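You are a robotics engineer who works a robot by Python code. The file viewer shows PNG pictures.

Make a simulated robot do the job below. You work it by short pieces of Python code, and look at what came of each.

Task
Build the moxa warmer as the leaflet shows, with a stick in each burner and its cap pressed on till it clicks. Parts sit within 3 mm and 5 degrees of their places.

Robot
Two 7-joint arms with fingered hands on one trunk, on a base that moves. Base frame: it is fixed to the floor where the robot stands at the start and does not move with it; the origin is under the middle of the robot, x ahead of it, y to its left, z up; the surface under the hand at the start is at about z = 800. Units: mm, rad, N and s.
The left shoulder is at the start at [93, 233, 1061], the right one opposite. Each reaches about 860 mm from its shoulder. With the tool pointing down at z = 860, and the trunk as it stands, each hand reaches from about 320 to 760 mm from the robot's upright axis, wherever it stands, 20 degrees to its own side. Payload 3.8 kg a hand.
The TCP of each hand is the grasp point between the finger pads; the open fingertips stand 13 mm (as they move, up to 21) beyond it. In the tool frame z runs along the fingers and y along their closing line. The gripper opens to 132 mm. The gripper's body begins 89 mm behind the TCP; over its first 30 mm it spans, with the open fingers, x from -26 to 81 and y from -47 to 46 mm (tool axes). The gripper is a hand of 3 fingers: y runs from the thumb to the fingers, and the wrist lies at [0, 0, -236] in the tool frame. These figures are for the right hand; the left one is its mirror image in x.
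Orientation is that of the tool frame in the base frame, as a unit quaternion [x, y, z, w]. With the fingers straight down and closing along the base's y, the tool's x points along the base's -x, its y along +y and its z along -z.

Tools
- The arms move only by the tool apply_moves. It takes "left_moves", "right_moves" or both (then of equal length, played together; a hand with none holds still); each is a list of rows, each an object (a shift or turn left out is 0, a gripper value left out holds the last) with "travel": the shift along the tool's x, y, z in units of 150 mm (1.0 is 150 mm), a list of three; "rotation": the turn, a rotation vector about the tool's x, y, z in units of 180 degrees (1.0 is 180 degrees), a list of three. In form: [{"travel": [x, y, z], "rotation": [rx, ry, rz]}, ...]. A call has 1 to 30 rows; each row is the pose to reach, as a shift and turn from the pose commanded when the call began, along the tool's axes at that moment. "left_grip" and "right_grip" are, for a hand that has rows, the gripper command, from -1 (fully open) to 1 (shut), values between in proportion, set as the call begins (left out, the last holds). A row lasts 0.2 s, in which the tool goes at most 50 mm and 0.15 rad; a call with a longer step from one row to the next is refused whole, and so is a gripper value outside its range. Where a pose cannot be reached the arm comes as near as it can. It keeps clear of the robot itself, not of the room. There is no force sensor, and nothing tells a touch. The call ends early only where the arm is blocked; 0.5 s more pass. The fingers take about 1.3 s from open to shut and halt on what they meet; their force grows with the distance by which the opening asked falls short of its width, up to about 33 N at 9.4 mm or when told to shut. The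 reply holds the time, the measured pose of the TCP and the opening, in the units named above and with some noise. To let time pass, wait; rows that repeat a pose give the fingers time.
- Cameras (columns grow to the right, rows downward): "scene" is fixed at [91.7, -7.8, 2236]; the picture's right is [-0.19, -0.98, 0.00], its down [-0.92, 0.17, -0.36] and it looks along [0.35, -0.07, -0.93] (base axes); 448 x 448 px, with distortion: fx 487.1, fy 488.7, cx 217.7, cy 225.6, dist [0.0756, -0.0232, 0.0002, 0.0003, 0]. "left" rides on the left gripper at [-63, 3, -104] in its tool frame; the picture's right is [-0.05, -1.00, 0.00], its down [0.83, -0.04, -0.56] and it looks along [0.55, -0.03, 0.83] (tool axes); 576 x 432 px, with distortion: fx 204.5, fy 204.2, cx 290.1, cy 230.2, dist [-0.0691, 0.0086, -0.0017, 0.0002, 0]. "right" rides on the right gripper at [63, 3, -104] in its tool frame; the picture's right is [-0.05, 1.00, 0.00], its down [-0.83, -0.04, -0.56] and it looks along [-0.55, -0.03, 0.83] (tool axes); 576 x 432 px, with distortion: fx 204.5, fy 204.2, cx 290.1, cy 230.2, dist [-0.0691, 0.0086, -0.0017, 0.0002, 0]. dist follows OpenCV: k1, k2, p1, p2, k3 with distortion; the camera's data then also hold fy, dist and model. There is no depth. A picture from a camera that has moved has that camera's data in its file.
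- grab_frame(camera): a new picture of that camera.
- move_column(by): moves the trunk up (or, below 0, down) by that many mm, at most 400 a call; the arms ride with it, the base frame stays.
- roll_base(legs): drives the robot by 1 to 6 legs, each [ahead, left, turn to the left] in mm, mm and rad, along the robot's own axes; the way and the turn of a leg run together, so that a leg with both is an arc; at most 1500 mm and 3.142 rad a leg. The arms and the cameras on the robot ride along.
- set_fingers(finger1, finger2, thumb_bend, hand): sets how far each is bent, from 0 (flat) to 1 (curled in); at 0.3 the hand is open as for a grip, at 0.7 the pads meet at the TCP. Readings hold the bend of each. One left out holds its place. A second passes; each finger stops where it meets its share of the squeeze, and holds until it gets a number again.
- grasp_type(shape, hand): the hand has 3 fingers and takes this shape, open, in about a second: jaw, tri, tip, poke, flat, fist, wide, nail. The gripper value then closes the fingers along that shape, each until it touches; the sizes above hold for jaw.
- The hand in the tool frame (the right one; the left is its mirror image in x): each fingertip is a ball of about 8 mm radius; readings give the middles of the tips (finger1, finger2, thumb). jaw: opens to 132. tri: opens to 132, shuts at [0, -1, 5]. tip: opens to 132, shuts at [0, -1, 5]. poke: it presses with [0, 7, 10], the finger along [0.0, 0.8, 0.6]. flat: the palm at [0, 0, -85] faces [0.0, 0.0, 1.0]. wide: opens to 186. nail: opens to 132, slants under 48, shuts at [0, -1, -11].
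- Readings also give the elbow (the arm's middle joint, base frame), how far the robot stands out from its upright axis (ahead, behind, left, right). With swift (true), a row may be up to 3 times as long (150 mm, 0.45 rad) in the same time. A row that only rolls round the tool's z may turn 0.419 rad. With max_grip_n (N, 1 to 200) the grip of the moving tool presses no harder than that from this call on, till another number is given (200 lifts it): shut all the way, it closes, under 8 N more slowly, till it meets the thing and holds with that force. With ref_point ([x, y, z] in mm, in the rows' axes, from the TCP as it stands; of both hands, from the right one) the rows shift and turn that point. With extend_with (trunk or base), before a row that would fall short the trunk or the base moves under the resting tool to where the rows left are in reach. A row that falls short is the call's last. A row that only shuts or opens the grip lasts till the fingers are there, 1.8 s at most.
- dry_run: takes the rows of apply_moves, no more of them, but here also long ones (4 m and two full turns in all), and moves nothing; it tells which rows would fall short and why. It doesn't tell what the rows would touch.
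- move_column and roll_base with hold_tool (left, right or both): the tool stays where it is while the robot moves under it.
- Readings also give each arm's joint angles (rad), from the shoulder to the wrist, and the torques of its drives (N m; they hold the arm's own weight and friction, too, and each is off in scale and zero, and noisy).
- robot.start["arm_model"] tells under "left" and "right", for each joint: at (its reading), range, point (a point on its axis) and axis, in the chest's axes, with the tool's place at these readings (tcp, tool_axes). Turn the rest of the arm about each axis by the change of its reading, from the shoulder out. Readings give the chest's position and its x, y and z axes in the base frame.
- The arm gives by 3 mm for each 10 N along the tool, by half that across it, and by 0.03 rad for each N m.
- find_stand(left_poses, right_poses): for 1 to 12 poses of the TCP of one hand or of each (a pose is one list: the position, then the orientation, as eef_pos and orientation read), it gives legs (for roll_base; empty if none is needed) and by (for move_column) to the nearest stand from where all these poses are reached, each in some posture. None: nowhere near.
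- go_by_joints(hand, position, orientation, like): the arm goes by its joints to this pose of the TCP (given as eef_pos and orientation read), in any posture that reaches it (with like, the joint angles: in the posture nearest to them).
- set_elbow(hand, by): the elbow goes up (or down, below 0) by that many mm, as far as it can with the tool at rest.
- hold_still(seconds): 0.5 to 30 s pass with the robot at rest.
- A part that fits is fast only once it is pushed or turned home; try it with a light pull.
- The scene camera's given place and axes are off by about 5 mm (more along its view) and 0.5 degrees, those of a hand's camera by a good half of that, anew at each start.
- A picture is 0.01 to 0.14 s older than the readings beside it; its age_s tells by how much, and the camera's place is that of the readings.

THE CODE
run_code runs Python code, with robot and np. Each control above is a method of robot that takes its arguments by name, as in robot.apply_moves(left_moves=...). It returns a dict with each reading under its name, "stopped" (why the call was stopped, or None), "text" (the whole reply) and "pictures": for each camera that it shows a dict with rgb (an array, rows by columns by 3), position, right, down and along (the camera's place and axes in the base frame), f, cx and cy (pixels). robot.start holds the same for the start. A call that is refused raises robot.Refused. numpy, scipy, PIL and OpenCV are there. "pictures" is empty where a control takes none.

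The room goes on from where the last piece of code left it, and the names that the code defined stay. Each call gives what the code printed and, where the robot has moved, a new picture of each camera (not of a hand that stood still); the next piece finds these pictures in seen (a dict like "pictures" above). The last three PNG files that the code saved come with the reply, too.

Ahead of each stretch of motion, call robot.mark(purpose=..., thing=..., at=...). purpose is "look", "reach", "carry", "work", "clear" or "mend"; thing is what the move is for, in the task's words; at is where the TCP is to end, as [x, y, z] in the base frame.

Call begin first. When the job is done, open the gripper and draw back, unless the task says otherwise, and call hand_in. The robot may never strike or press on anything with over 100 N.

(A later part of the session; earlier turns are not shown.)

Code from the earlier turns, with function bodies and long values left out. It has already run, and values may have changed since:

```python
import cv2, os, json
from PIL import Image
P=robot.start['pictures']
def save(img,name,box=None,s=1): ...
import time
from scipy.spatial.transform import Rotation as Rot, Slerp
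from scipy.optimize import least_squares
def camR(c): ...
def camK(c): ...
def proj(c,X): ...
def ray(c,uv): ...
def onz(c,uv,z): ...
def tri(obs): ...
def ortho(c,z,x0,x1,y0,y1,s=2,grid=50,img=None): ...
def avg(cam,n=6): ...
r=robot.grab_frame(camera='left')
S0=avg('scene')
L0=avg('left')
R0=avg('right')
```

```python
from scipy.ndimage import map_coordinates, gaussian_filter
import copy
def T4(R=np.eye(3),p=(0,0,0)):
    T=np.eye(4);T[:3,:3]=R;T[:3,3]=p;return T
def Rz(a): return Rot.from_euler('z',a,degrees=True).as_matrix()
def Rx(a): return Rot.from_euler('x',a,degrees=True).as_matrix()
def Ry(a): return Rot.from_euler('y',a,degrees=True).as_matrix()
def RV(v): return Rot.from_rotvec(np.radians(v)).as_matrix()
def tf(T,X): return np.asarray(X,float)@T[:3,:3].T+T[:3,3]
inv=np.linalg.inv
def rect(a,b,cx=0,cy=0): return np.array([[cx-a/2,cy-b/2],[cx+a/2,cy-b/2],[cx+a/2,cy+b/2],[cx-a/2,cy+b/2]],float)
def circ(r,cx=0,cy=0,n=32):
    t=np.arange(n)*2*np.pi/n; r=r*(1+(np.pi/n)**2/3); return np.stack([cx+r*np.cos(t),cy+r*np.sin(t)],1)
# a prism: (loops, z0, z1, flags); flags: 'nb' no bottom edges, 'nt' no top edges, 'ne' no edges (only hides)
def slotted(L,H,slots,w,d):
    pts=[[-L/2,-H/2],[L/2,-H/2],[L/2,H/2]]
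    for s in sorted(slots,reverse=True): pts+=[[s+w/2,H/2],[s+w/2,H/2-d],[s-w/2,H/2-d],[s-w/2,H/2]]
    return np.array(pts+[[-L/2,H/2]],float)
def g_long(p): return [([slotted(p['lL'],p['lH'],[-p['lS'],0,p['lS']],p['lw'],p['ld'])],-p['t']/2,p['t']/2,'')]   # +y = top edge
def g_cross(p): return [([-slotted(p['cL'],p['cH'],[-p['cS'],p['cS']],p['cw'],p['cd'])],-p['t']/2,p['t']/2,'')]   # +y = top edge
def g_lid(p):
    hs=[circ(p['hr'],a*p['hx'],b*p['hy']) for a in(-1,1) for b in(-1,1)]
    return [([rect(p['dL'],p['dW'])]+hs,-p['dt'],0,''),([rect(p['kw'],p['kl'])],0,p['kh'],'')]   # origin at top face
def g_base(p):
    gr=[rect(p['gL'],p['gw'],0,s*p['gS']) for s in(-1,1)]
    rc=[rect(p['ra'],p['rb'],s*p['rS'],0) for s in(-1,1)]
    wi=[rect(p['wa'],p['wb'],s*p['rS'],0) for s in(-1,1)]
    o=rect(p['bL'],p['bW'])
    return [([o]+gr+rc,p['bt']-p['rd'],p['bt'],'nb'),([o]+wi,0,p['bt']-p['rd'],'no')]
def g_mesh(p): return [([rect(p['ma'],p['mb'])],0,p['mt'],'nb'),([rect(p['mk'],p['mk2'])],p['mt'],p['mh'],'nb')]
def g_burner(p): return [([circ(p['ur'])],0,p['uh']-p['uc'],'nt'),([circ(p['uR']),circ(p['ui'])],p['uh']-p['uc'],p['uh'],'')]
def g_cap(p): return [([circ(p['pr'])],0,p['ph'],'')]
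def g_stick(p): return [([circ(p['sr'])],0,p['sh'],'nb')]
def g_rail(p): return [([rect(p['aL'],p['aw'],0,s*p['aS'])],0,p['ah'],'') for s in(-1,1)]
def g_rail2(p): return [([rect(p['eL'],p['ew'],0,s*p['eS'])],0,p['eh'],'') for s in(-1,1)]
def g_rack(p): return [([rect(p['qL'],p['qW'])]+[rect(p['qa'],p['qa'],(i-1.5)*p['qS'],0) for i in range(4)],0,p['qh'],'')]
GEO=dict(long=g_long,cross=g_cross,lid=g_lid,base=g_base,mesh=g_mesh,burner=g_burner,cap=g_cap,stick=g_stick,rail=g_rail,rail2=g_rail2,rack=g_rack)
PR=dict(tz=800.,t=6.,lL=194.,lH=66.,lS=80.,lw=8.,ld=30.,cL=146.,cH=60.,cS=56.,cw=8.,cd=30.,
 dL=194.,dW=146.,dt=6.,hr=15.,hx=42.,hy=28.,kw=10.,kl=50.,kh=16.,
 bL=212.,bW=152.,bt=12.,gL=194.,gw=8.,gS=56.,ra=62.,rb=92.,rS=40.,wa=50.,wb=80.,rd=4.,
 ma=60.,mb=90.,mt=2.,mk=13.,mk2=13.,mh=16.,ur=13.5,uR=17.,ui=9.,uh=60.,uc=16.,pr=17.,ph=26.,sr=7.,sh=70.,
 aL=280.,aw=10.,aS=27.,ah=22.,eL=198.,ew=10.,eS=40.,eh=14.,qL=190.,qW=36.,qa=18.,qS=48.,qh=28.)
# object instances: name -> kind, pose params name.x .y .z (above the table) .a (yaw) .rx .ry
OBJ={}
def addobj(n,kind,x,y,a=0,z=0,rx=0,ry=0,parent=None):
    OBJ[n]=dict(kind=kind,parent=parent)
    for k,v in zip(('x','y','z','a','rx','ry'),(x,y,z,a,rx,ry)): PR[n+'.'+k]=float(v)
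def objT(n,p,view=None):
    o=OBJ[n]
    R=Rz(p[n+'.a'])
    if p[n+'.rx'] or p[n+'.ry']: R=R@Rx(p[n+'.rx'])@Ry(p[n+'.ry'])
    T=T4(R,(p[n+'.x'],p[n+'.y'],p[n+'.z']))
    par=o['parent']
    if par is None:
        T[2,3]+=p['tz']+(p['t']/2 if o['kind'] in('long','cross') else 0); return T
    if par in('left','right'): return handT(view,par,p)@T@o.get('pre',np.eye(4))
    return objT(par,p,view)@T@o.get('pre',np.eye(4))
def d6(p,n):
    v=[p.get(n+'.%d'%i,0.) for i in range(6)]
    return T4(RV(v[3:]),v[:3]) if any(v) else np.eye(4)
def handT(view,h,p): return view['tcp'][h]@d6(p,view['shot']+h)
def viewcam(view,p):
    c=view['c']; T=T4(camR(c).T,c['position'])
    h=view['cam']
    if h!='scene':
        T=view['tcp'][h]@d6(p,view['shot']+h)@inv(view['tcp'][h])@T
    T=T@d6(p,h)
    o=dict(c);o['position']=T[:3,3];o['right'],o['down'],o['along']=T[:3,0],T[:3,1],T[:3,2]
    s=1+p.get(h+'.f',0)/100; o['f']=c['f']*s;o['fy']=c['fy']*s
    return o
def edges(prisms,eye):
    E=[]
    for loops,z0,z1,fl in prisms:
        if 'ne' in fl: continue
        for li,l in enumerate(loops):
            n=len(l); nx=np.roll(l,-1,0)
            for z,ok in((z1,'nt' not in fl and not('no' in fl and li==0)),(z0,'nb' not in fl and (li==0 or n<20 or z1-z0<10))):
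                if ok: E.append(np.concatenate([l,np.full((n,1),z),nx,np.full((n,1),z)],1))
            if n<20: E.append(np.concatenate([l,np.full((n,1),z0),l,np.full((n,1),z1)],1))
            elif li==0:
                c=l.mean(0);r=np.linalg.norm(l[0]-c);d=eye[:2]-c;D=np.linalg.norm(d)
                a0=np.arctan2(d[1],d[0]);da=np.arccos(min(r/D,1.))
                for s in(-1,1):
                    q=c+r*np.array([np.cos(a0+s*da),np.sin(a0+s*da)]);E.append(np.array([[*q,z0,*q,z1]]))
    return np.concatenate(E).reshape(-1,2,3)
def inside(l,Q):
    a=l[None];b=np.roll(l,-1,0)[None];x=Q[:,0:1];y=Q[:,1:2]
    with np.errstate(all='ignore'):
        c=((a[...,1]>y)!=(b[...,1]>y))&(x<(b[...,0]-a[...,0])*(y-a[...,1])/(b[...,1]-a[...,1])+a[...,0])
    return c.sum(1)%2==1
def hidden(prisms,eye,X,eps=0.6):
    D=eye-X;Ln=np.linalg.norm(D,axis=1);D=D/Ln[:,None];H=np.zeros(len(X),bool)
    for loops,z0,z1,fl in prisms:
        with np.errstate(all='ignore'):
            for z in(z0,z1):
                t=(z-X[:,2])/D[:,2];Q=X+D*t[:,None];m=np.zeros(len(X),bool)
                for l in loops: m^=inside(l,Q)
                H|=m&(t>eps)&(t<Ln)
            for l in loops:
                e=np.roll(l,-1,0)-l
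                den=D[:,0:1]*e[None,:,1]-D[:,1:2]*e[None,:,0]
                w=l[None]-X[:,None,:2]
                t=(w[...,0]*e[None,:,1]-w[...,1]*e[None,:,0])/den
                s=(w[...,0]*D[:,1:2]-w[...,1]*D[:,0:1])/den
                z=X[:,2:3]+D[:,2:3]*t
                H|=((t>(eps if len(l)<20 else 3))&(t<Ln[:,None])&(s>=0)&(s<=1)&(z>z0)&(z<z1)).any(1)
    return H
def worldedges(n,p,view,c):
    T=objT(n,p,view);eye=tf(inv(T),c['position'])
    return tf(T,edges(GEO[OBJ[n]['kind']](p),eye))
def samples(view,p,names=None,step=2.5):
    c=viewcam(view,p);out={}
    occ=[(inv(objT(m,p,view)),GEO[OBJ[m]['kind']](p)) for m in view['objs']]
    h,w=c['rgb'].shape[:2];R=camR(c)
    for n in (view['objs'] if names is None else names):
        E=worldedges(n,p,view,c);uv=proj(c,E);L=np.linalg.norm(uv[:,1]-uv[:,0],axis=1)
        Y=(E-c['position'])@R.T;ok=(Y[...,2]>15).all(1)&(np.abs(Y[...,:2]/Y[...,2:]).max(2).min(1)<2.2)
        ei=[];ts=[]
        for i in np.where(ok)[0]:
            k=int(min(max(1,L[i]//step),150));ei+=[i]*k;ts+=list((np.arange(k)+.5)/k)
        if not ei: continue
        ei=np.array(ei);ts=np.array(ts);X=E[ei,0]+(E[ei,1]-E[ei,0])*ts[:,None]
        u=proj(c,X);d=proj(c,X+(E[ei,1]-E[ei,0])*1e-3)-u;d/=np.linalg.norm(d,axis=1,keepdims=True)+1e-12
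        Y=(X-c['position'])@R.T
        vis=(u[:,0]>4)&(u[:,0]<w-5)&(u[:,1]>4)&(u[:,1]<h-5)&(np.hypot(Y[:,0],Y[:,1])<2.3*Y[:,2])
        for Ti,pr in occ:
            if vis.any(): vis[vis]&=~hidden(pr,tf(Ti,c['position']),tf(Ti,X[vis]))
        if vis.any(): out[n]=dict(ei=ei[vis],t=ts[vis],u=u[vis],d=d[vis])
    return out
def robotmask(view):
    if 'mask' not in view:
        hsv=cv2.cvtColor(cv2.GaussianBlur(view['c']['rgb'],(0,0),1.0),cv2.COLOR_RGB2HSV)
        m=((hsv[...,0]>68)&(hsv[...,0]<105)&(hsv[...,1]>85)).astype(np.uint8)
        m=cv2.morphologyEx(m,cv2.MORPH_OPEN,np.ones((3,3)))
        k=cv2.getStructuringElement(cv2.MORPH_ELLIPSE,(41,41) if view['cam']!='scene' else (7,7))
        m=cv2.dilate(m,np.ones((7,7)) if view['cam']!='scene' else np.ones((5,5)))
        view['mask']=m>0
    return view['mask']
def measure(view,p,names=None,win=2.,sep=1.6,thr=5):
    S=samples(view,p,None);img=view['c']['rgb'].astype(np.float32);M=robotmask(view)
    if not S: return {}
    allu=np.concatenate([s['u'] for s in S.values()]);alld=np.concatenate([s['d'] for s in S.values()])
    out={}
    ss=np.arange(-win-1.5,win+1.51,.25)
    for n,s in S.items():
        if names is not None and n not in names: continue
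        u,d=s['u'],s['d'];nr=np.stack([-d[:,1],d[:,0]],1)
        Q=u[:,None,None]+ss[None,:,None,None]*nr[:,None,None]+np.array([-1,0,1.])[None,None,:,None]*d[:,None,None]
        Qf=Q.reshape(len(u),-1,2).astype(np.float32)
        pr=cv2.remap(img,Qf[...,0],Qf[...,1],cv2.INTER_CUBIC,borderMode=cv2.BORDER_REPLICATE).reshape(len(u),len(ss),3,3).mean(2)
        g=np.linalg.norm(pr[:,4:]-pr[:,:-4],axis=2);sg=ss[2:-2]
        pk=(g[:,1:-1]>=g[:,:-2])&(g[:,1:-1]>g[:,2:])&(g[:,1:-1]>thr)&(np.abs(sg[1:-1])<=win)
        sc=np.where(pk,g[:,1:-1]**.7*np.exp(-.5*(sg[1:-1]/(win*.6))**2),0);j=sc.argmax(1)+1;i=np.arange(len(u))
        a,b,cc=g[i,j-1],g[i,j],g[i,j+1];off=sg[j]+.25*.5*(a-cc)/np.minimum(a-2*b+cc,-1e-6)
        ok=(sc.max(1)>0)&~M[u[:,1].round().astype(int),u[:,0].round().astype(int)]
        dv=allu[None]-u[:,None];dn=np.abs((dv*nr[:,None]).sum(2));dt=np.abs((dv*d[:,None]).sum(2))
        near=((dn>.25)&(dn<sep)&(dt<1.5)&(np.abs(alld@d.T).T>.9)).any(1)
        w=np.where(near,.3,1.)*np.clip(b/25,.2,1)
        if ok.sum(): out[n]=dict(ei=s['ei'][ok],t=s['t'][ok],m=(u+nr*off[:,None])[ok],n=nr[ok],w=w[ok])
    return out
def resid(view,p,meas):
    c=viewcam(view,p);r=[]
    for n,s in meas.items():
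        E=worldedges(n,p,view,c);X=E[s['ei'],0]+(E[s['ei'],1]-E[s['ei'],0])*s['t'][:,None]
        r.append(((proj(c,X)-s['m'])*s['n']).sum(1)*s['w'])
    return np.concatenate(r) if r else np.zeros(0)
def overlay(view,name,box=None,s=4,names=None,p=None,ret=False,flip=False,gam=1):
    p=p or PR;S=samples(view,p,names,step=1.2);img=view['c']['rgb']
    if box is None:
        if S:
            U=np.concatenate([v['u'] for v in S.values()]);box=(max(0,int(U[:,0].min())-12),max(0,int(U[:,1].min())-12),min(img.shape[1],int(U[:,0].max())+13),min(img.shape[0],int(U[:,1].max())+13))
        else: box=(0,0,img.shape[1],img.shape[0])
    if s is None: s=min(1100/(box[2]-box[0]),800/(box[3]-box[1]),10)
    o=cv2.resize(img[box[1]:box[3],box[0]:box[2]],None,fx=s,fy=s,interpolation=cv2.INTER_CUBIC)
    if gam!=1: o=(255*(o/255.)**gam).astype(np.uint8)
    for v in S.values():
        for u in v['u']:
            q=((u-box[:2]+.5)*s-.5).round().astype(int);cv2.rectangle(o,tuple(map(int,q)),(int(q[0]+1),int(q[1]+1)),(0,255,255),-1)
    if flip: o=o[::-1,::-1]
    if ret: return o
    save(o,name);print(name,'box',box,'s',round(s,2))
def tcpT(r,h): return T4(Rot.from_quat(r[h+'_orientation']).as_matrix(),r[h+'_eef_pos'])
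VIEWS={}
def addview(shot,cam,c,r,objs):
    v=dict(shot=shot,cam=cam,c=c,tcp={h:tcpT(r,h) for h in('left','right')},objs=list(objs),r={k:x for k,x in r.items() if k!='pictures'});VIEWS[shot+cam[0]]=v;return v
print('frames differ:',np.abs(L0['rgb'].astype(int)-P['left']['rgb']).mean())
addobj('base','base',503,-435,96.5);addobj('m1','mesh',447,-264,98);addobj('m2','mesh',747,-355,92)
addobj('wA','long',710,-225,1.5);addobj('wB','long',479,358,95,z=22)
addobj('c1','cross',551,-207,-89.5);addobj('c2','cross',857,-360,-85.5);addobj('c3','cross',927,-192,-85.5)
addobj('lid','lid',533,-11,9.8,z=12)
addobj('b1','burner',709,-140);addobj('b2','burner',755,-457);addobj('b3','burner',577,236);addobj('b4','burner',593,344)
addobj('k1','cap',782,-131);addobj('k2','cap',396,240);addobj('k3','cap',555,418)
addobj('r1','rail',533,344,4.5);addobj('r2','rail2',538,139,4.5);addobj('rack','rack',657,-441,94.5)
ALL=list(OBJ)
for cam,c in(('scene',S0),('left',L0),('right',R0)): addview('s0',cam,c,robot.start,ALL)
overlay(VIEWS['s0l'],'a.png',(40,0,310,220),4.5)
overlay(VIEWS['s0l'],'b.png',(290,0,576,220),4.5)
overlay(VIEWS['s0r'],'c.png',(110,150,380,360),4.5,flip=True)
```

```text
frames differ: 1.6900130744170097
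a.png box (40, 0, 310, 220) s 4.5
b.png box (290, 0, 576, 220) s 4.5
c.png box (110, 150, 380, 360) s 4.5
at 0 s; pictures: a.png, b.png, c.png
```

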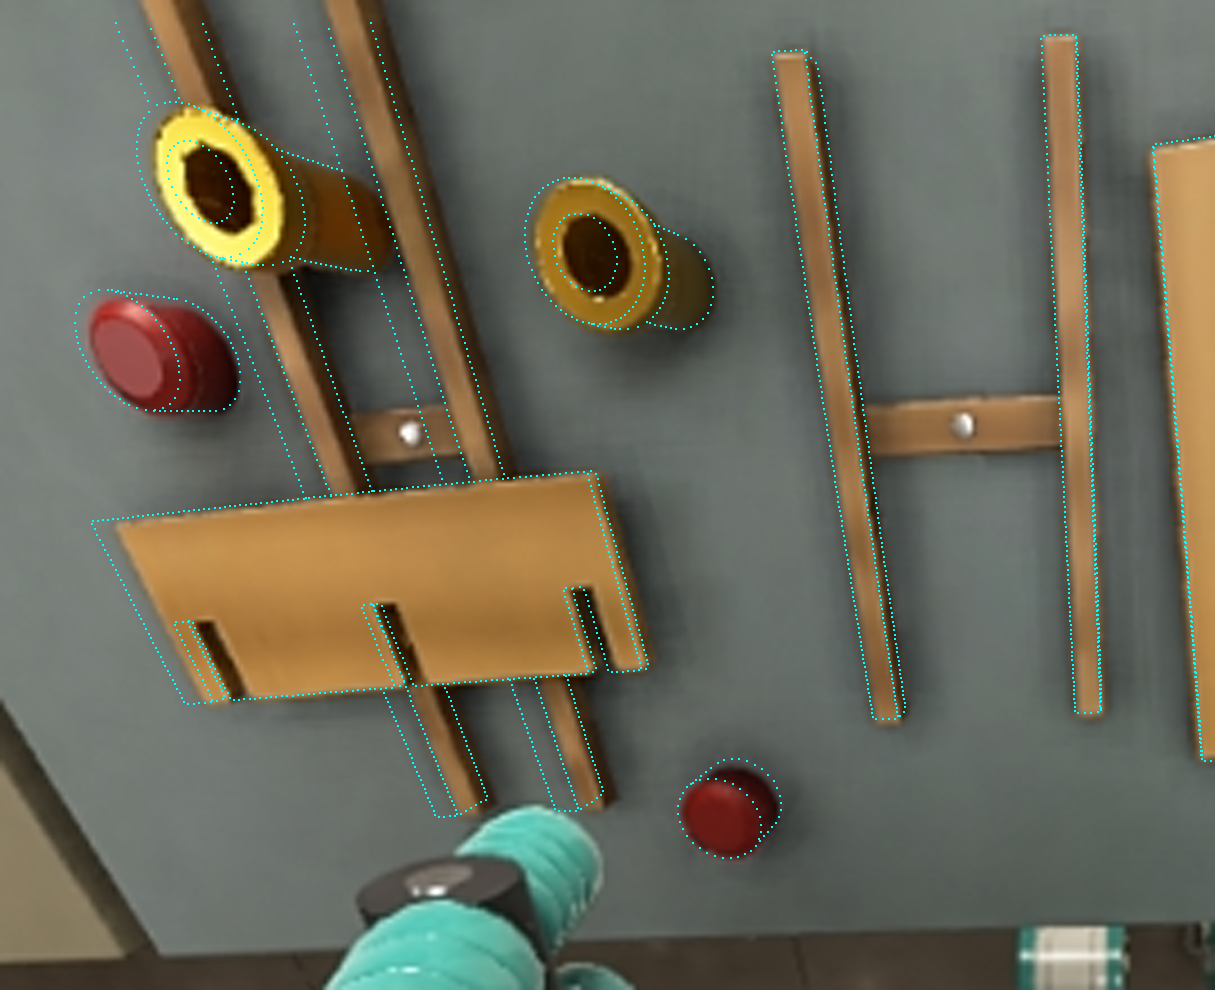

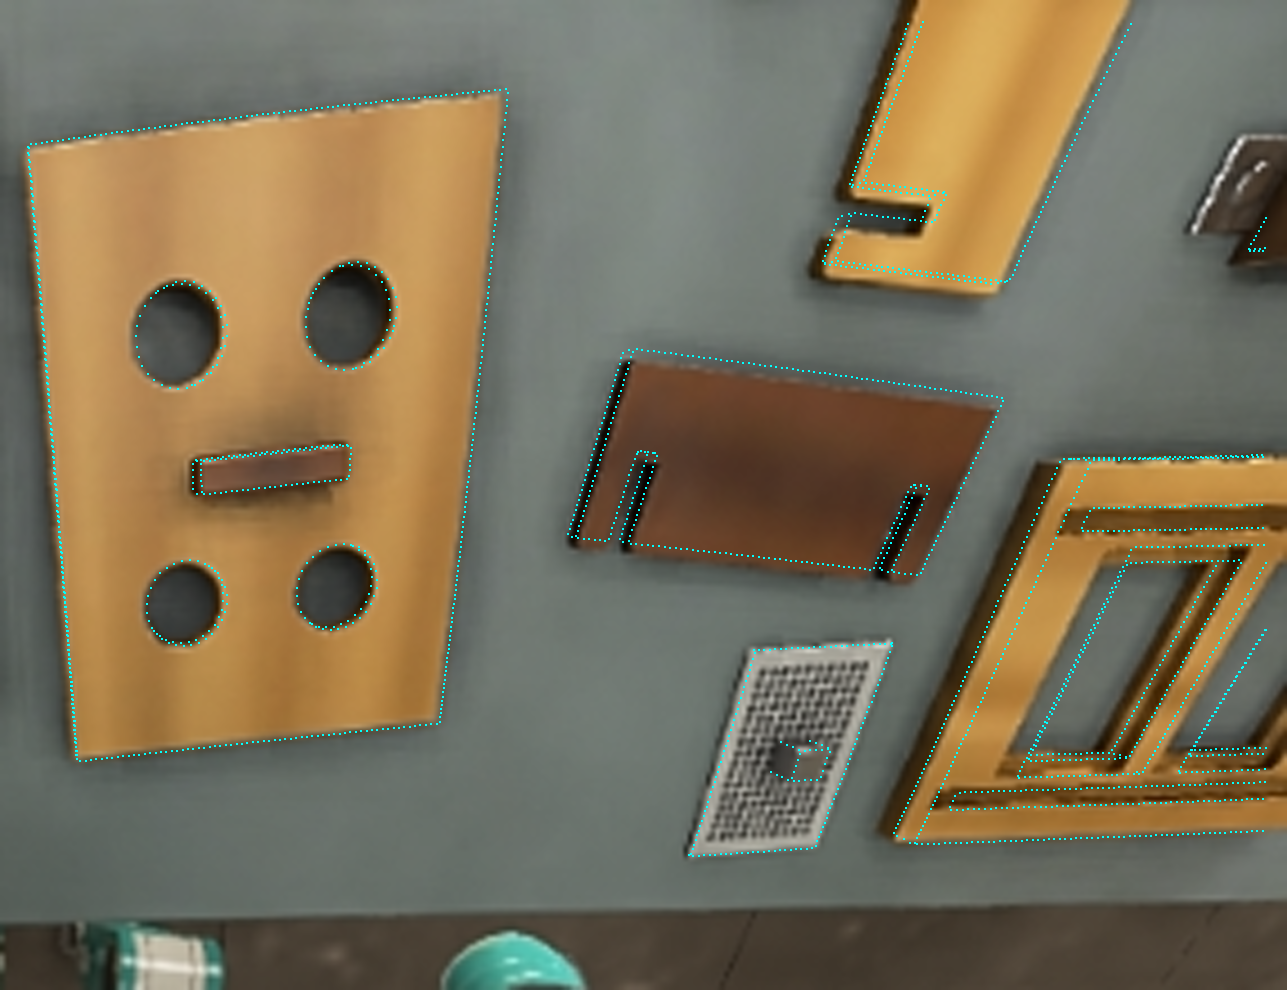

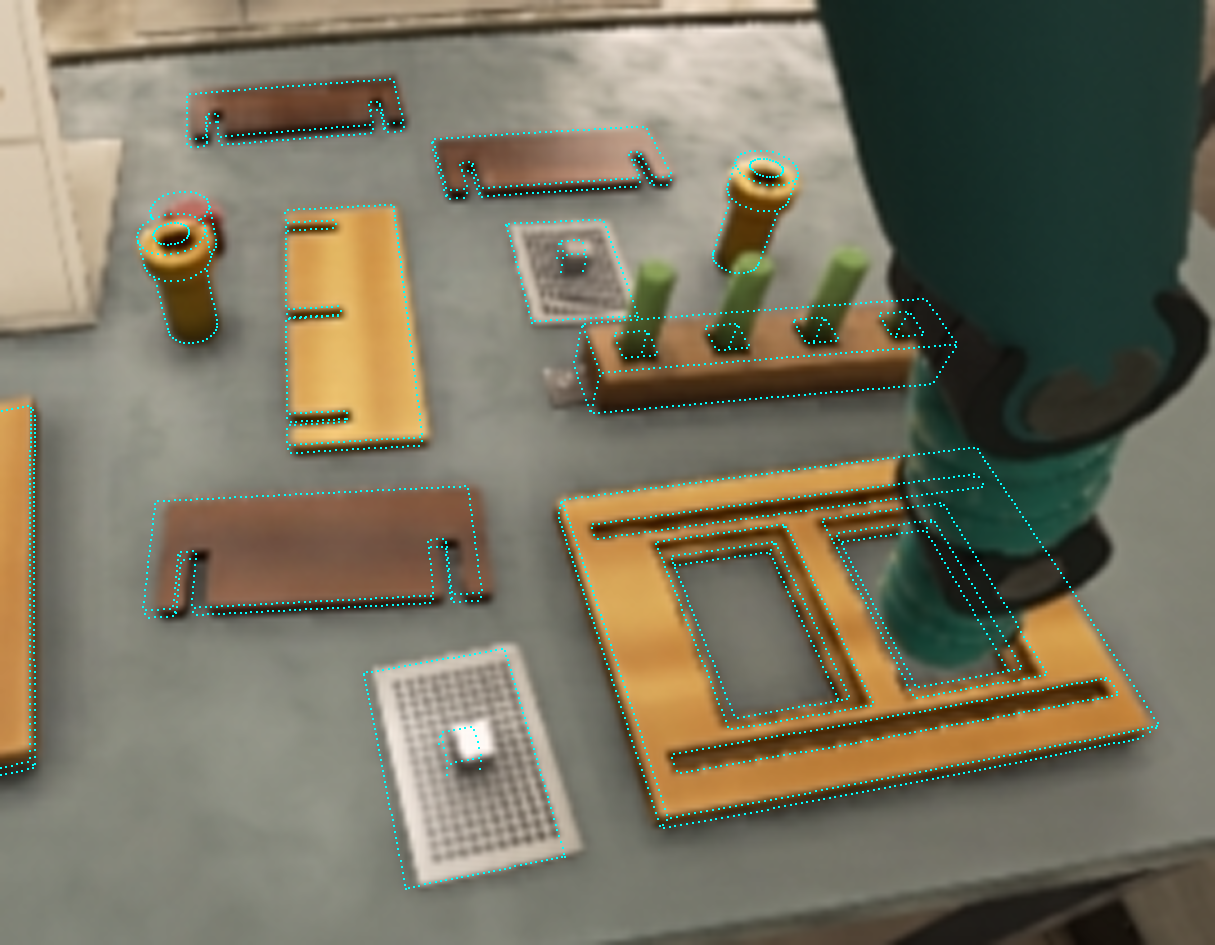

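```python
DIMS=dict(long='t lL lH lS lw ld',cross='t cL cH cS cw cd',lid='dL dW dt hr hx hy kw kl kh',base='bL bW bt gL gw gS ra rb rS wa wb rd',
 mesh='ma mb mt mk mk2 mh',burner='ur uR ui uh uc',cap='pr ph pc pr2',stick='sr sh',rail='aL aw aS ah',rail2='eL ew eS eh',rack='qL qW qa qS qh')
def g_cap(p): return [([circ(p['pr'])],0,p['ph']-p['pc'],''),([circ(p['pr2'])],p['ph']-.05,p['ph'],'nb')]
GEO['cap']=g_cap;PR.update(pc=3.,pr2=12.,ph=23.,pr=16.5)
def deps(view,n):
    s={'tz'}|set(DIMS[OBJ[n]['kind']].split());m=n
    while m in OBJ:
        s|={m+'.'+k for k in('x','y','z','a','rx','ry')};m=OBJ[m]['parent']
    if m in('left','right'): s|={view['shot']+m+'.%d'%i for i in range(6)}
    s|={view['cam']+'.%d'%i for i in range(6)}|{view['cam']+'.f'}|{view['shot']+view['cam']+'.%d'%i for i in range(6)}
    return s
def fit(views,free,wins=(3,2,1.5),names=None,sig=0.35,cs=0.45,quiet=False,inner=2,extra=None):
    # free: name -> (prior mean or None, sigma)
    keys=list(free);idx={k:i for i,k in enumerate(keys)}
    for k in keys: PR.setdefault(k,0.)
    mu=np.array([PR[k] if free[k][0] is None else free[k][0] for k in keys]);sg=np.array([free[k][1] for k in keys],float)
    for win in wins:
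        MS=[(v,measure(v,PR,names,win)) for v in views]
        for it in range(inner):
            H=np.diag(1/sg**2);x=np.array([PR[k] for k in keys]);g=(x-mu)/sg**2;st={}
            for v,ms in MS:
                for n,s in ms.items():
                    if n in v.get('skip',()): continue
                    r0=resid(v,PR,{n:s});ks=[k for k in deps(v,n) if k in idx]
                    st[(v['shot']+v['cam'][0],n)]=(len(r0),float(np.median(np.abs(r0/s['w']))))
                    if not ks: continue
                    J=np.zeros((len(r0),len(ks)))
                    for j,k in enumerate(ks):
                        o=PR[k];PR[k]=o+.01;J[:,j]=(resid(v,PR,{n:s})-r0)/.01;PR[k]=o
                    c_=cs*max(1,win/1.5);w=1/(1+(r0/s['w']/c_)**2)/sig**2/4*v.get('w',1)
                    ii=[idx[k] for k in ks];H[np.ix_(ii,ii)]+=J.T@(J*w[:,None]);g[ii]+=J.T@(w*r0)
            if extra is not None:
                r0=extra(PR);J=np.zeros((len(r0),len(keys)))
                for j,k in enumerate(keys):
                    o=PR[k];PR[k]=o+.01;J[:,j]=(extra(PR)-r0)/.01;PR[k]=o
                H+=J.T@J;g+=J.T@r0
            dx=-np.linalg.solve(H,g)
            for k,d in zip(keys,dx): PR[k]+=d
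    sd=np.sqrt(np.diag(np.linalg.inv(H)));SD.update(dict(zip(keys,sd)))
    if not quiet:
        bv={}
        for (v,n),(a,b) in st.items(): bv.setdefault(v,[]).append('%s:%d/%.2f'%(n,a,b))
        for v,l in bv.items(): print(v,' '.join(l))
    return st
SD={}
def show(keys):
    print(' '.join('%s=%.2f(%.2f)'%(k,PR.get(k,0),SD.get(k,0)) for k in keys))
def fpose(ns,ks='x y a',s=10): 
    return {n+'.'+k:(None,s if k in 'xyz' else s/2) for n in ns for k in ks.split() if not(k=='a' and OBJ[n]['kind'] in('burner','cap','stick'))}
def fcam(cs=('scene','left','right')):
    f={}
    for c in cs:
        for i in range(6): f['%s.%d'%(c,i)]=(0,([5,5,10,.5,.5,.5] if c=='scene' else [2,2,3,.3,.3,.3])[i])
    return f
def fshot(views,s=.25,a=.05):
    return {v['shot']+h+'.%d'%i:(0,s if i<3 else a) for v in views for h in('left','right') for i in range(6) if v['cam']==h or any(OBJ[n]['parent']==h for n in v['objs'])}
def fdims(kinds,s=3): return {k:(None,s) for kd in kinds for k in DIMS[kd].split()}
# coarse start for the scene camera: it reads about 15 mm too far left
PR.update({'scene.4':0.45,'r1.y':340,'ah':15.,'wB.z':15.,'wB.y':356,'uh':57.,'left.4':-0.1,'left.3':0.25,'right.4':0.3})
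V0=[VIEWS[k] for k in('s0s','s0l','s0r')]
t0=time.time()
fit(V0,{**fpose(ALL),**fcam(),'tz':(800,5)},wins=(4,4,3),quiet=True)
fit(V0,{**fpose(ALL),**fcam(),'tz':(800,5),**fdims([k for k in DIMS if k!='stick']),'wB.z':(None,5),'lid.z':(None,5)},wins=(3,2,2,1.5,1.5))
print(time.time()-t0)
show(['tz']+list(fcam()))
for k in DIMS: show(DIMS[k].split())
for n in ALL: show([n+'.'+k for k in('x','y','z','a')])
overlay(VIEWS['s0l'],'a.png',(40,0,576,220),2.6)
overlay(VIEWS['s0s'],'b.png',(40,120,380,340),4)
overlay(VIEWS['s0r'],'c.png',(110,150,380,360),4.5,flip=True)
```

```text
s0s base:212/0.19 m1:32/0.17 m2:44/0.11 wA:125/0.24 wB:98/0.28 c1:100/0.36 c2:94/0.25 c3:93/0.20 lid:389/0.08 b1:100/0.23 b2:97/0.21 b3:12/0.08 k1:82/0.23 k2:81/0.14 r1:71/0.26 r2:130/0.22 rack:120/0.16
s0l base:439/0.23 m1:80/0.10 wA:157/0.12 wB:194/0.12 c1:165/0.14 lid:675/0.12 b3:99/0.22 b4:113/0.33 k2:82/0.14 k3:90/0.13 r1:303/0.08 r2:363/0.11 rack:15/0.24
s0r base:506/0.15 m1:83/0.09 m2:48/0.17 wA:111/0.11 wB:60/0.17 c1:136/0.11 c2:87/0.10 c3:78/0.08 lid:255/0.14 b1:108/0.23 b2:106/0.22 b3:115/0.27 b4:61/0.31 k1:50/0.20 k2:31/0.05 r1:127/0.10 r2:150/0.11 rack:137/0.15
20.791661262512207
tz=798.79(1.94) scene.0=-0.75(3.41) scene.1=0.50(3.40) scene.2=-6.04(4.02) scene.3=0.03(0.13) scene.4=0.54(0.13) scene.5=0.11(0.15) left.0=1.32(1.30) left.1=0.34(1.45) left.2=-2.60(1.66) left.3=0.14(0.08) left.4=0.12(0.10) left.5=-0.04(0.13) right.0=0.43(1.36) right.1=-1.03(1.48) right.2=1.56(1.67) right.3=-0.09(0.05) right.4=0.07(0.09) right.5=-0.13(0.13)
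t=7.34(0.19) lL=192.51(0.72) lH=66.76(0.27) lS=78.86(0.35) lw=8.33(0.37) ld=30.30(0.42)
t=7.34(0.19) cL=145.64(0.56) cH=60.02(0.29) cS=55.63(0.26) cw=8.96(0.40) cd=30.43(0.43)
dL=191.72(0.60) dW=145.34(0.47) dt=0.06(0.24) hr=14.51(0.07) hx=42.41(0.15) hy=28.29(0.12) kw=9.67(0.47) kl=50.49(0.88) kh=17.21(1.41)
bL=209.02(0.79) bW=152.01(0.52) bt=11.08(0.29) gL=194.93(1.49) gw=8.72(0.20) gS=55.56(0.20) ra=60.62(0.59) rb=92.26(0.46) rS=39.49(0.30) wa=57.36(0.81) wb=82.37(0.56) rd=1.06(0.43)
ma=61.88(0.35) mb=90.83(0.45) mt=2.17(0.40) mk=14.03(0.76) mk2=15.02(0.70) mh=17.23(0.63)
ur=13.46(0.15) uR=17.81(0.12) ui=9.60(0.11) uh=56.77(0.31) uc=11.98(0.39)
pr=16.68(0.14) ph=25.57(0.47) pc=4.33(0.45) pr2=10.99(0.20)
sr=7.00(0.00) sh=70.00(0.00)
aL=281.29(1.42) aw=9.56(0.17) aS=28.33(0.12) ah=13.62(0.21)
eL=200.21(0.78) ew=9.42(0.14) eS=40.40(0.14) eh=13.26(0.24)
qL=187.45(1.12) qW=40.85(0.63) qa=19.66(0.64) qS=48.54(0.43) qh=23.80(0.47)
base.x=504.50(1.64) base.y=-433.75(1.67) base.z=0.00(0.00) base.a=96.34(0.17)
m1.x=449.27(1.42) m1.y=-268.36(1.36) m1.z=0.00(0.00) m1.a=98.89(0.33)
m2.x=746.54(1.85) m2.y=-355.60(1.72) m2.z=0.00(0.00) m2.a=91.85(0.74)
wA.x=707.76(1.56) wA.y=-225.17(1.47) wA.z=0.00(0.00) wA.a=2.08(0.23)
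wB.x=478.99(1.76) wB.y=357.68(1.84) wB.z=14.19(0.38) wB.a=95.40(0.20)
c1.x=549.97(1.37) c1.y=-211.21(1.31) c1.z=0.00(0.00) c1.a=-89.45(0.21)
c2.x=854.86(2.00) c2.y=-358.83(1.92) c2.z=0.00(0.00) c2.a=-86.14(0.54)
c3.x=931.21(2.07) c3.y=-191.91(1.85) c3.z=0.00(0.00) c3.a=-85.20(0.60)
lid.x=535.14(1.32) lid.y=-11.53(1.23) lid.z=16.32(0.26) lid.a=9.88(0.17)
b1.x=707.19(1.53) b1.y=-140.45(1.41) b1.z=0.00(0.00) b1.a=0.00(0.00)
b2.x=750.92(1.93) b2.y=-454.63(1.90) b2.z=0.00(0.00) b2.a=0.00(0.00)
b3.x=578.73(1.59) b3.y=234.15(1.57) b3.z=0.00(0.00) b3.a=0.00(0.00)
b4.x=593.70(1.78) b4.y=342.73(1.83) b4.z=0.00(0.00) b4.a=0.00(0.00)
k1.x=780.03(1.73) k1.y=-134.99(1.55) k1.z=0.00(0.00) k1.a=0.00(0.00)
k2.x=393.60(1.59) k2.y=240.34(1.59) k2.z=0.00(0.00) k2.a=0.00(0.00)
k3.x=554.79(1.91) k3.y=420.02(2.03) k3.z=0.00(0.00) k3.a=0.00(0.00)
r1.x=531.71(1.86) r1.y=339.04(1.79) r1.z=0.00(0.00) r1.a=4.83(0.17)
r2.x=538.42(1.46) r2.y=136.82(1.38) r2.z=0.00(0.00) r2.a=4.82(0.17)
rack.x=658.75(1.79) rack.y=-441.75(1.79) rack.z=0.00(0.00) rack.a=94.62(0.26)
a.png box (40, 0, 576, 220) s 2.6
b.png box (40, 120, 380, 340) s 4
c.png box (110, 150, 380, 360) s 4.5
at 0 s; pictures: a.png, b.png, c.png
```

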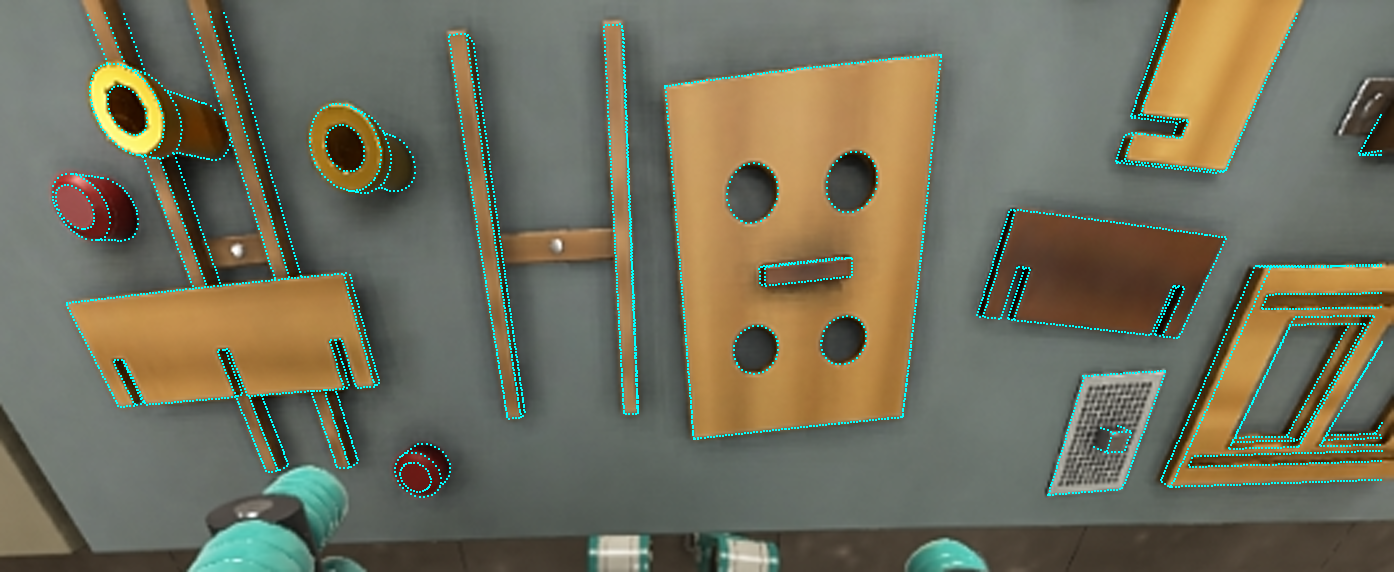

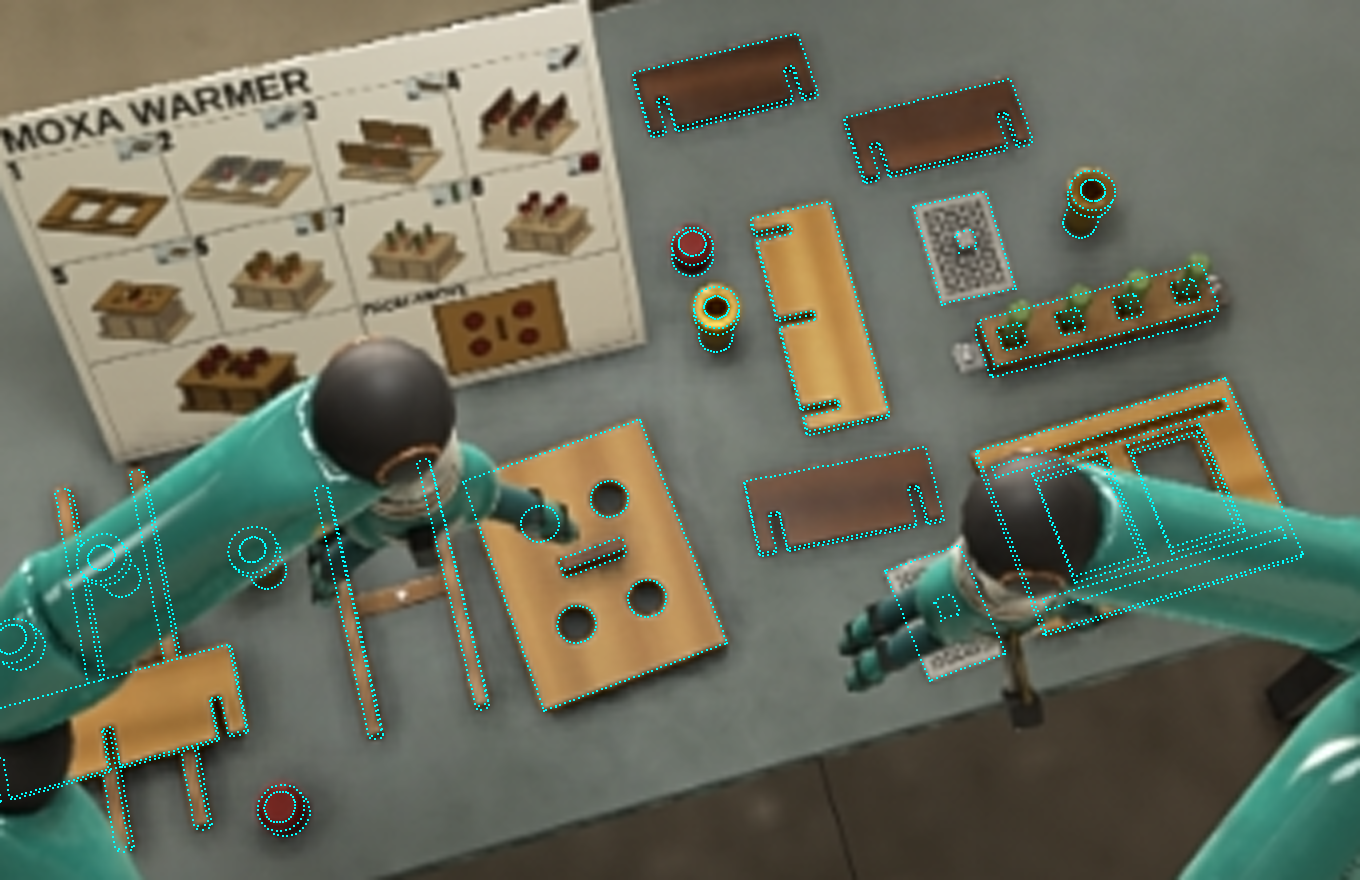

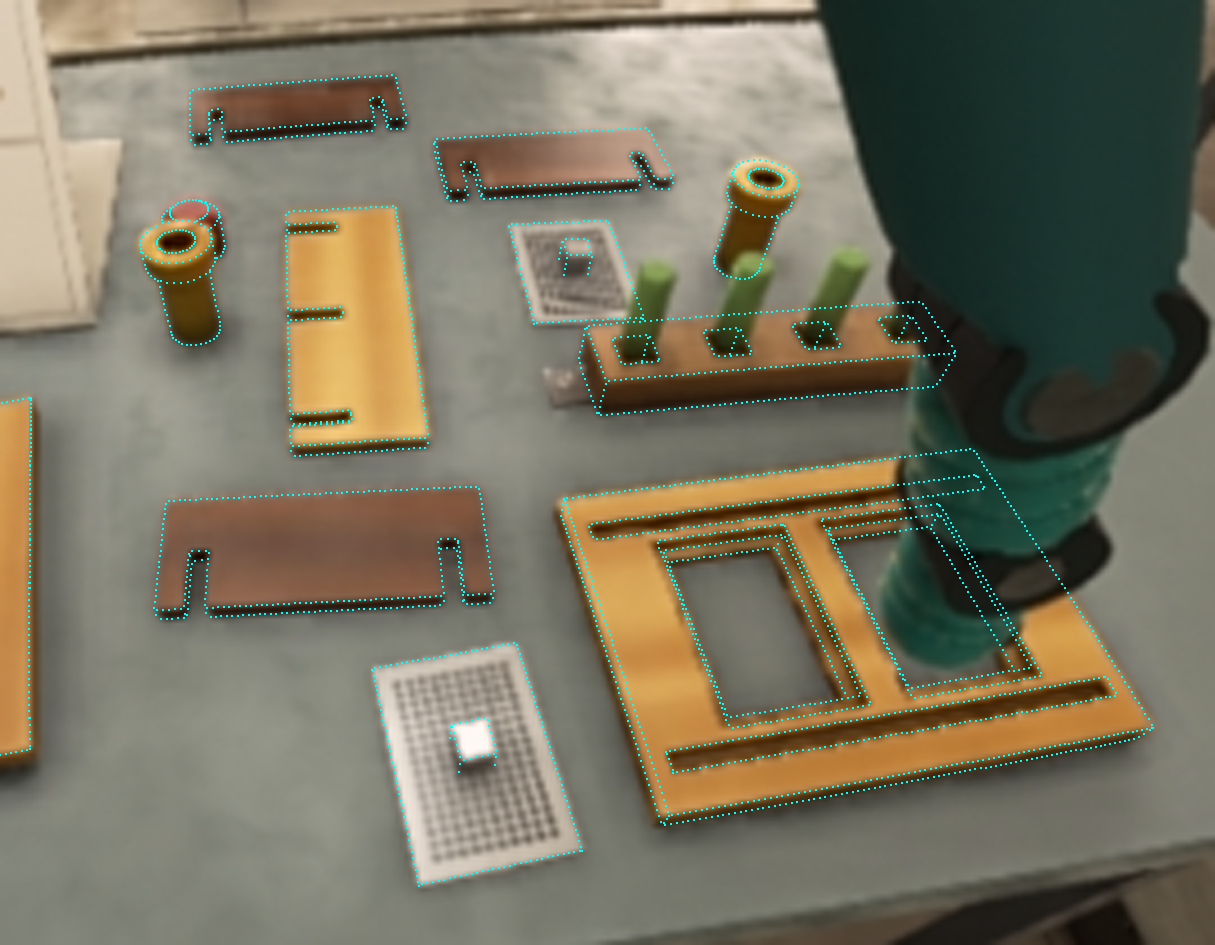

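```python
AM=robot.start['arm_model']
def chestT(r): 
    A=np.array(r['chest axes'],float).T;u,s,vt=np.linalg.svd(A);return T4(u@vt,r['chest position'])
def fk(h,q,allp=False):
    m=AM[h];T=np.eye(4);ax=[];pt=[]
    for i in range(7):
        a=np.array(m['axis'][i]);a=a/np.linalg.norm(a);p=np.array(m['point'][i])
        ax.append(T[:3,:3]@a);pt.append(tf(T,p))
        R=Rot.from_rotvec(a*(q[i]-m['at'][i])).as_matrix();T=T@T4(R,p-R@p)
    u,s,vt=np.linalg.svd(np.array(m['tool_axes']).T);T=T@T4(u@vt,m['tcp'])
    return (T,np.array(ax),np.array(pt)) if allp else T
for h in('left','right'):
    print(chestT(robot.start)@fk(h,robot.start[h+'_joint angles']))
def ik(h,Tt,q0,iters=60,center=0.):
    q=np.array(q0,float);rg=np.array(AM[h]['range'])
    for it in range(iters):
        T,ax,pt=fk(h,q,True)
        e=np.r_[(Tt[:3,3]-T[:3,3])/300,Rot.from_matrix(Tt[:3,:3]@T[:3,:3].T).as_rotvec()]
        if np.linalg.norm(e)<1e-4 and not center: break
        J=np.r_[np.cross(ax,T[:3,3]-pt).T/300,ax.T]
        x=(q-rg.mean(1))/(rg[:,1]-rg[:,0])*2
        W=np.diag(np.clip(1-x**6,.02,1))
        Ji=W@J.T@inv(J@W@J.T+1e-4*np.eye(6));dq=Ji@e
        if center and it<iters-8:
            n=np.linalg.svd(J)[2][-1];dq+=-center*n*(n@(x**7+.05*x))
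        q=np.clip(q+dq*min(1,.3/(np.abs(dq).max()+1e-9)),rg[:,0],rg[:,1])
    T=fk(h,q);err=np.linalg.norm(Tt[:3,3]-T[:3,3])+300*Rot.from_matrix(Tt[:3,:3]@T[:3,:3].T).magnitude()
    return q,err,np.min(np.minimum(q-rg[:,0],rg[:,1]-q))
DOWN=np.diag([-1.,1,-1])
def down(p,a=0): return T4(Rz(a)@DOWN,p)
def pose7(T): return list(map(float,T[:3,3]))+list(map(float,Rot.from_matrix(T[:3,:3]).as_quat()))
print(robot.find_stand(left_poses=[pose7(down([931,-160,821],95))])['text'])
print(robot.find_stand(left_poses=[pose7(down([931,-160,821],95)),pose7(down([855,-330,821],95))],right_poses=[pose7(down([505,-434,880],6))])['text'])
r=robot.dry_run(right_moves=[dict(travel=[-2.5,-0.8,1.3])]);print({k:v for k,v in r.items() if k!='pictures'})
save(P['right']['rgb'][::-1,::-1],'a.png',(0,0,260,200),4)
save(S0['rgb'],'b.png',(0,0,448,448),2.4)
```

```text
[[  -1.     -0.      0.    474.94]
 [  -0.      1.      0.     76.75]
 [  -0.      0.     -1.   1079.33]
 [   0.      0.      0.      1.  ]]
[[  -1.     -0.      0.    369.36]
 [  -0.      1.     -0.   -238.56]
 [  -0.     -0.     -1.   1034.91]
 [   0.      0.      0.      1.  ]]
legs: [[300.0, -225.0, 0.0], [0.0, 0.0, -0.524]]
by: 100.0
legs: [[300.0, -225.0, 0.0], [0.0, 0.0, -0.524]]
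by: 100.0
{'stopped': None, 'text': 'right hand would fall short: row 1 (row 1: the arm is stretched; short by 44.0 mm and 0.0 rad; no clear posture reaches the last pose from here; it does with the base 100.0 mm ahead and 0.0 to the left; it does with the tool turned by [0.0, -0.524, 0.0] rad about the base axes; with extend_with the robot looks for a place from which the rows are in reach)\nright fingertips at the last pose, as now bent (base frame): [[733.0, -284.0, 835.0], [757.0, -284.0, 836.0], [745.0, -433.0, 837.0]]', 'right hand would fall short': 'row 1 (row 1: the arm is stretched; short by 44.0 mm and 0.0 rad; no clear posture reaches the last pose from here; it does with the base 100.0 mm ahead and 0.0 to the left; it does with the tool turned by [0.0, -0.524, 0.0] rad about the base axes; with extend_with the robot looks for a place from which the rows are in reach)', 'right fingertips at the last pose, as now bent (base frame)': [[733.0, -284.0, 835.0], [757.0, -284.0, 836.0], [745.0, -433.0, 837.0]]}
at 0 s; pictures: scene, a.png, b.png
```

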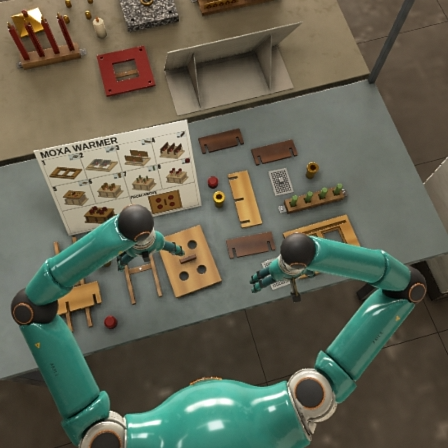

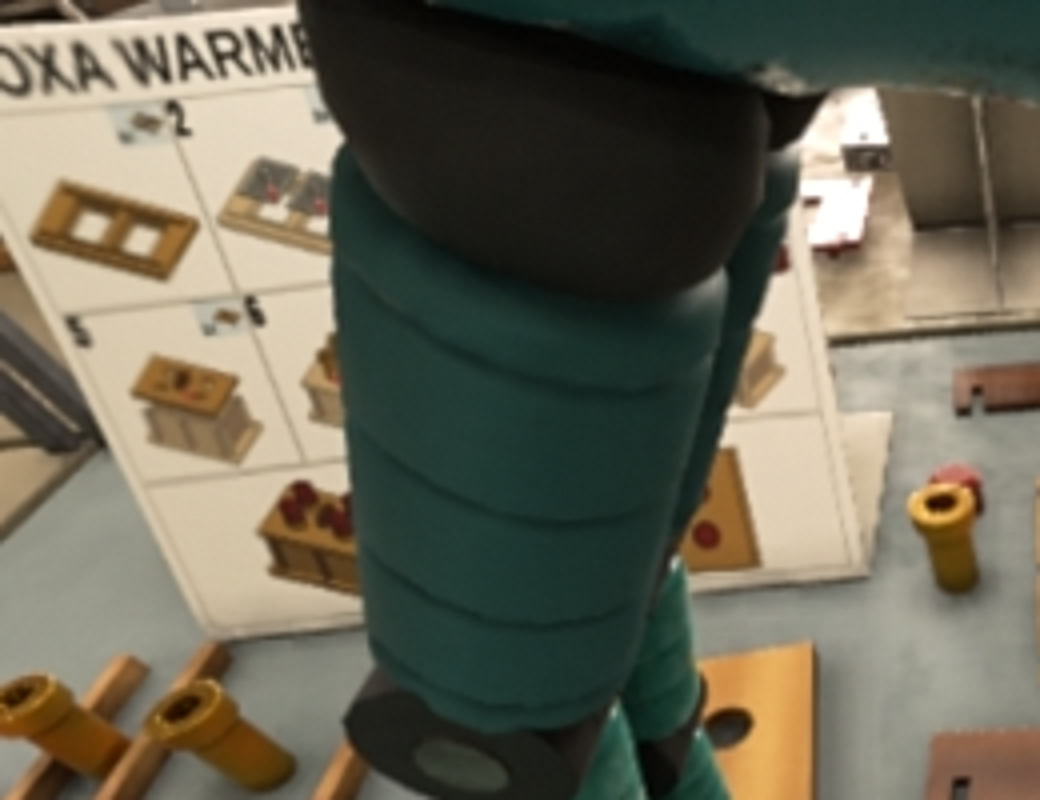

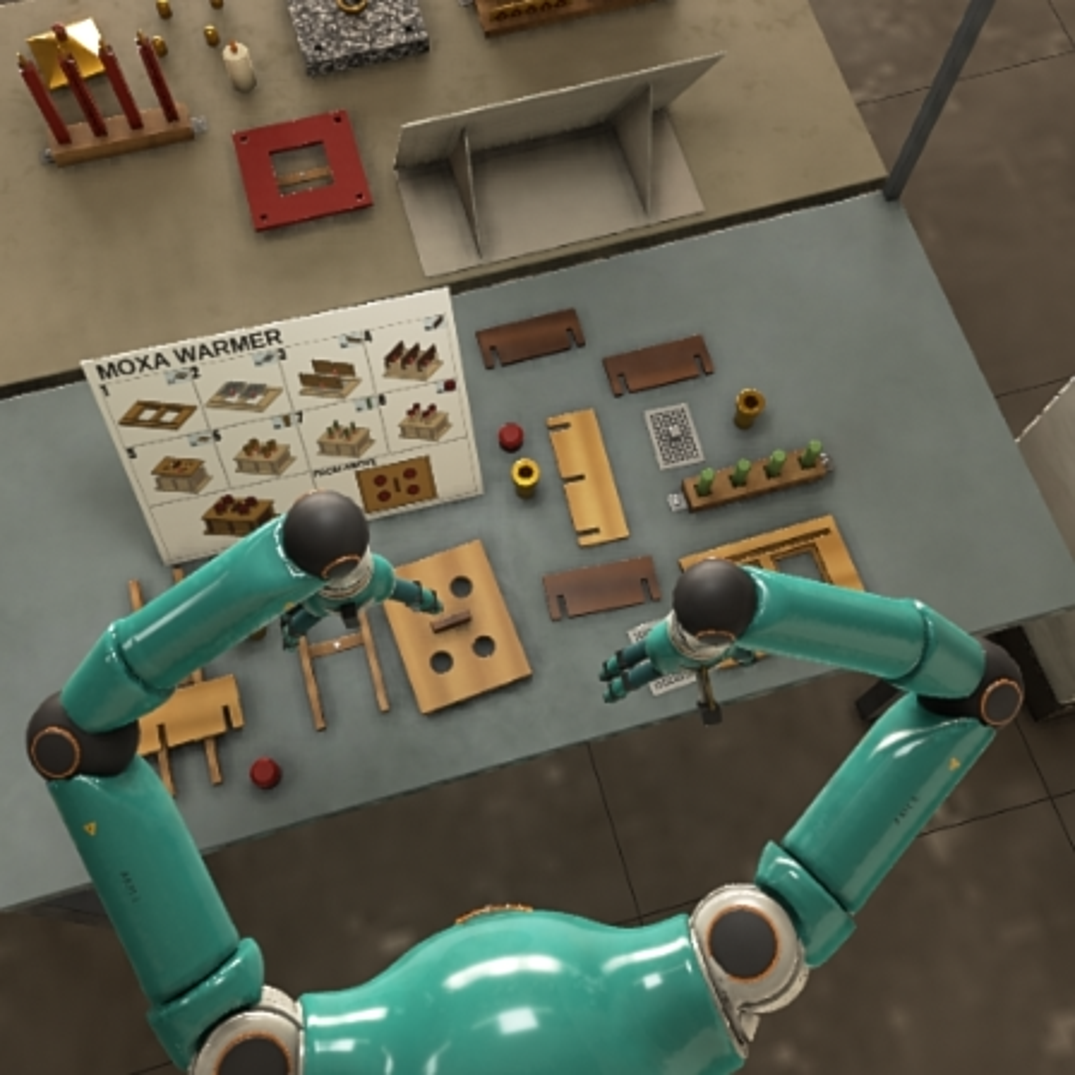

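```python
def ballrim(C,eye,r,n=72):
    d=C-eye;D=np.linalg.norm(d);d=d/D;a=np.cross(d,[.3,.5,.8]);a/=np.linalg.norm(a);b=np.cross(d,a)
    t=np.arange(n)*2*np.pi/n;rr=r*np.sqrt(1-(r/D)**2)
    return C-d*r*r/D+rr*(np.cos(t)[:,None]*a+np.sin(t)[:,None]*b)
def tipview(v,h=None,s=9,hw=30):
    h=h or v['cam'];c=viewcam(v,PR);T=handT(v,h,PR);ims=[]
    for tip in v['r'][h+'_fingertips']:
        C=tf(T,tip);u=proj(c,C).round().astype(int);box=np.array([u[0]-hw,u[1]-hw,u[0]+hw,u[1]+hw])
        img=cv2.copyMakeBorder(c['rgb'],100,100,100,100,cv2.BORDER_CONSTANT)
        o=cv2.resize(img[box[1]+100:box[3]+100,box[0]+100:box[2]+100],None,fx=s,fy=s,interpolation=cv2.INTER_CUBIC)
        for q in proj(c,ballrim(C,c['position'],8)):
            q=((q-box[:2]+.5)*s-.5).round().astype(int);cv2.circle(o,tuple(map(int,q)),1,(255,0,255),-1)
        ims.append(o)
    return np.concatenate(ims,1)
save(np.concatenate([tipview(VIEWS['s0l'],s=7),tipview(VIEWS['s0r'],s=7)],0),'a.png')
save(L0['rgb'],'b.png',(455,255,576,360),8)
for k in('s0l','s0r'):
    v=VIEWS[k];c=v['c'];print(inv(v['tcp'][v['cam']])@T4(camR(c).T,c['position']))
cs=viewcam(VIEWS['s0s'],PR);cr=viewcam(VIEWS['s0r'],PR)
def fl(x,y): return np.array([575-(x/4-.375),431-(y/4-.375)])
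print('leaflet BL',tri([(cs,np.array([25+262/6-.4,110+755/6-.4])),(cr,fl(212,640))]))
print('leaflet BR',tri([(cs,np.array([25+1057/6-.4,110+575/6-.4])),(cr,fl(868,575))]))
for z in(1000,1050,1100,1150):
    X=onz(cs,np.array([25+973/6-.4,110+58/6-.4]),z);d=ray(cr,fl(800,215));b=ray(cr,fl(868,575));n=np.cross(d,b);n/=np.linalg.norm(n)
    print(X,(X-cr['position'])@n,onz(cs,np.array([25+50/6-.4,110+243/6-.4]),z))
```

```text
[[  -0.05    0.83    0.56  -61.72]
 [  -1.     -0.04   -0.03    4.08]
 [  -0.     -0.56    0.83 -105.98]
 [   0.      0.      0.      1.  ]]
[[  -0.05   -0.83   -0.55   61.29]
 [   1.     -0.04   -0.03    3.7 ]
 [   0.     -0.56    0.83 -105.52]
 [   0.      0.      0.      1.  ]]
leaflet BL (array([687.89, 339.16, 802.48]), [[0.1, -0.4], [0.1, -0.3]])
leaflet BR (array([710.45, -84.43, 802.83]), [[0.3, -0.3], [0.2, -0.2]])
[ 905.29  -81.63 1000.  ] -27.298000003918684 [ 882.66  367.53 1000.  ]
[ 872.42  -78.61 1050.  ] -10.417455810162497 [ 850.7   352.47 1050.  ]
[ 839.56  -75.58 1100.  ] 6.463088383593719 [ 818.75  337.4  1100.  ]
[ 806.69  -72.56 1150.  ] 23.34363257734985 [ 786.8   322.33 1150.  ]
at 0 s; pictures: a.png, b.png
```

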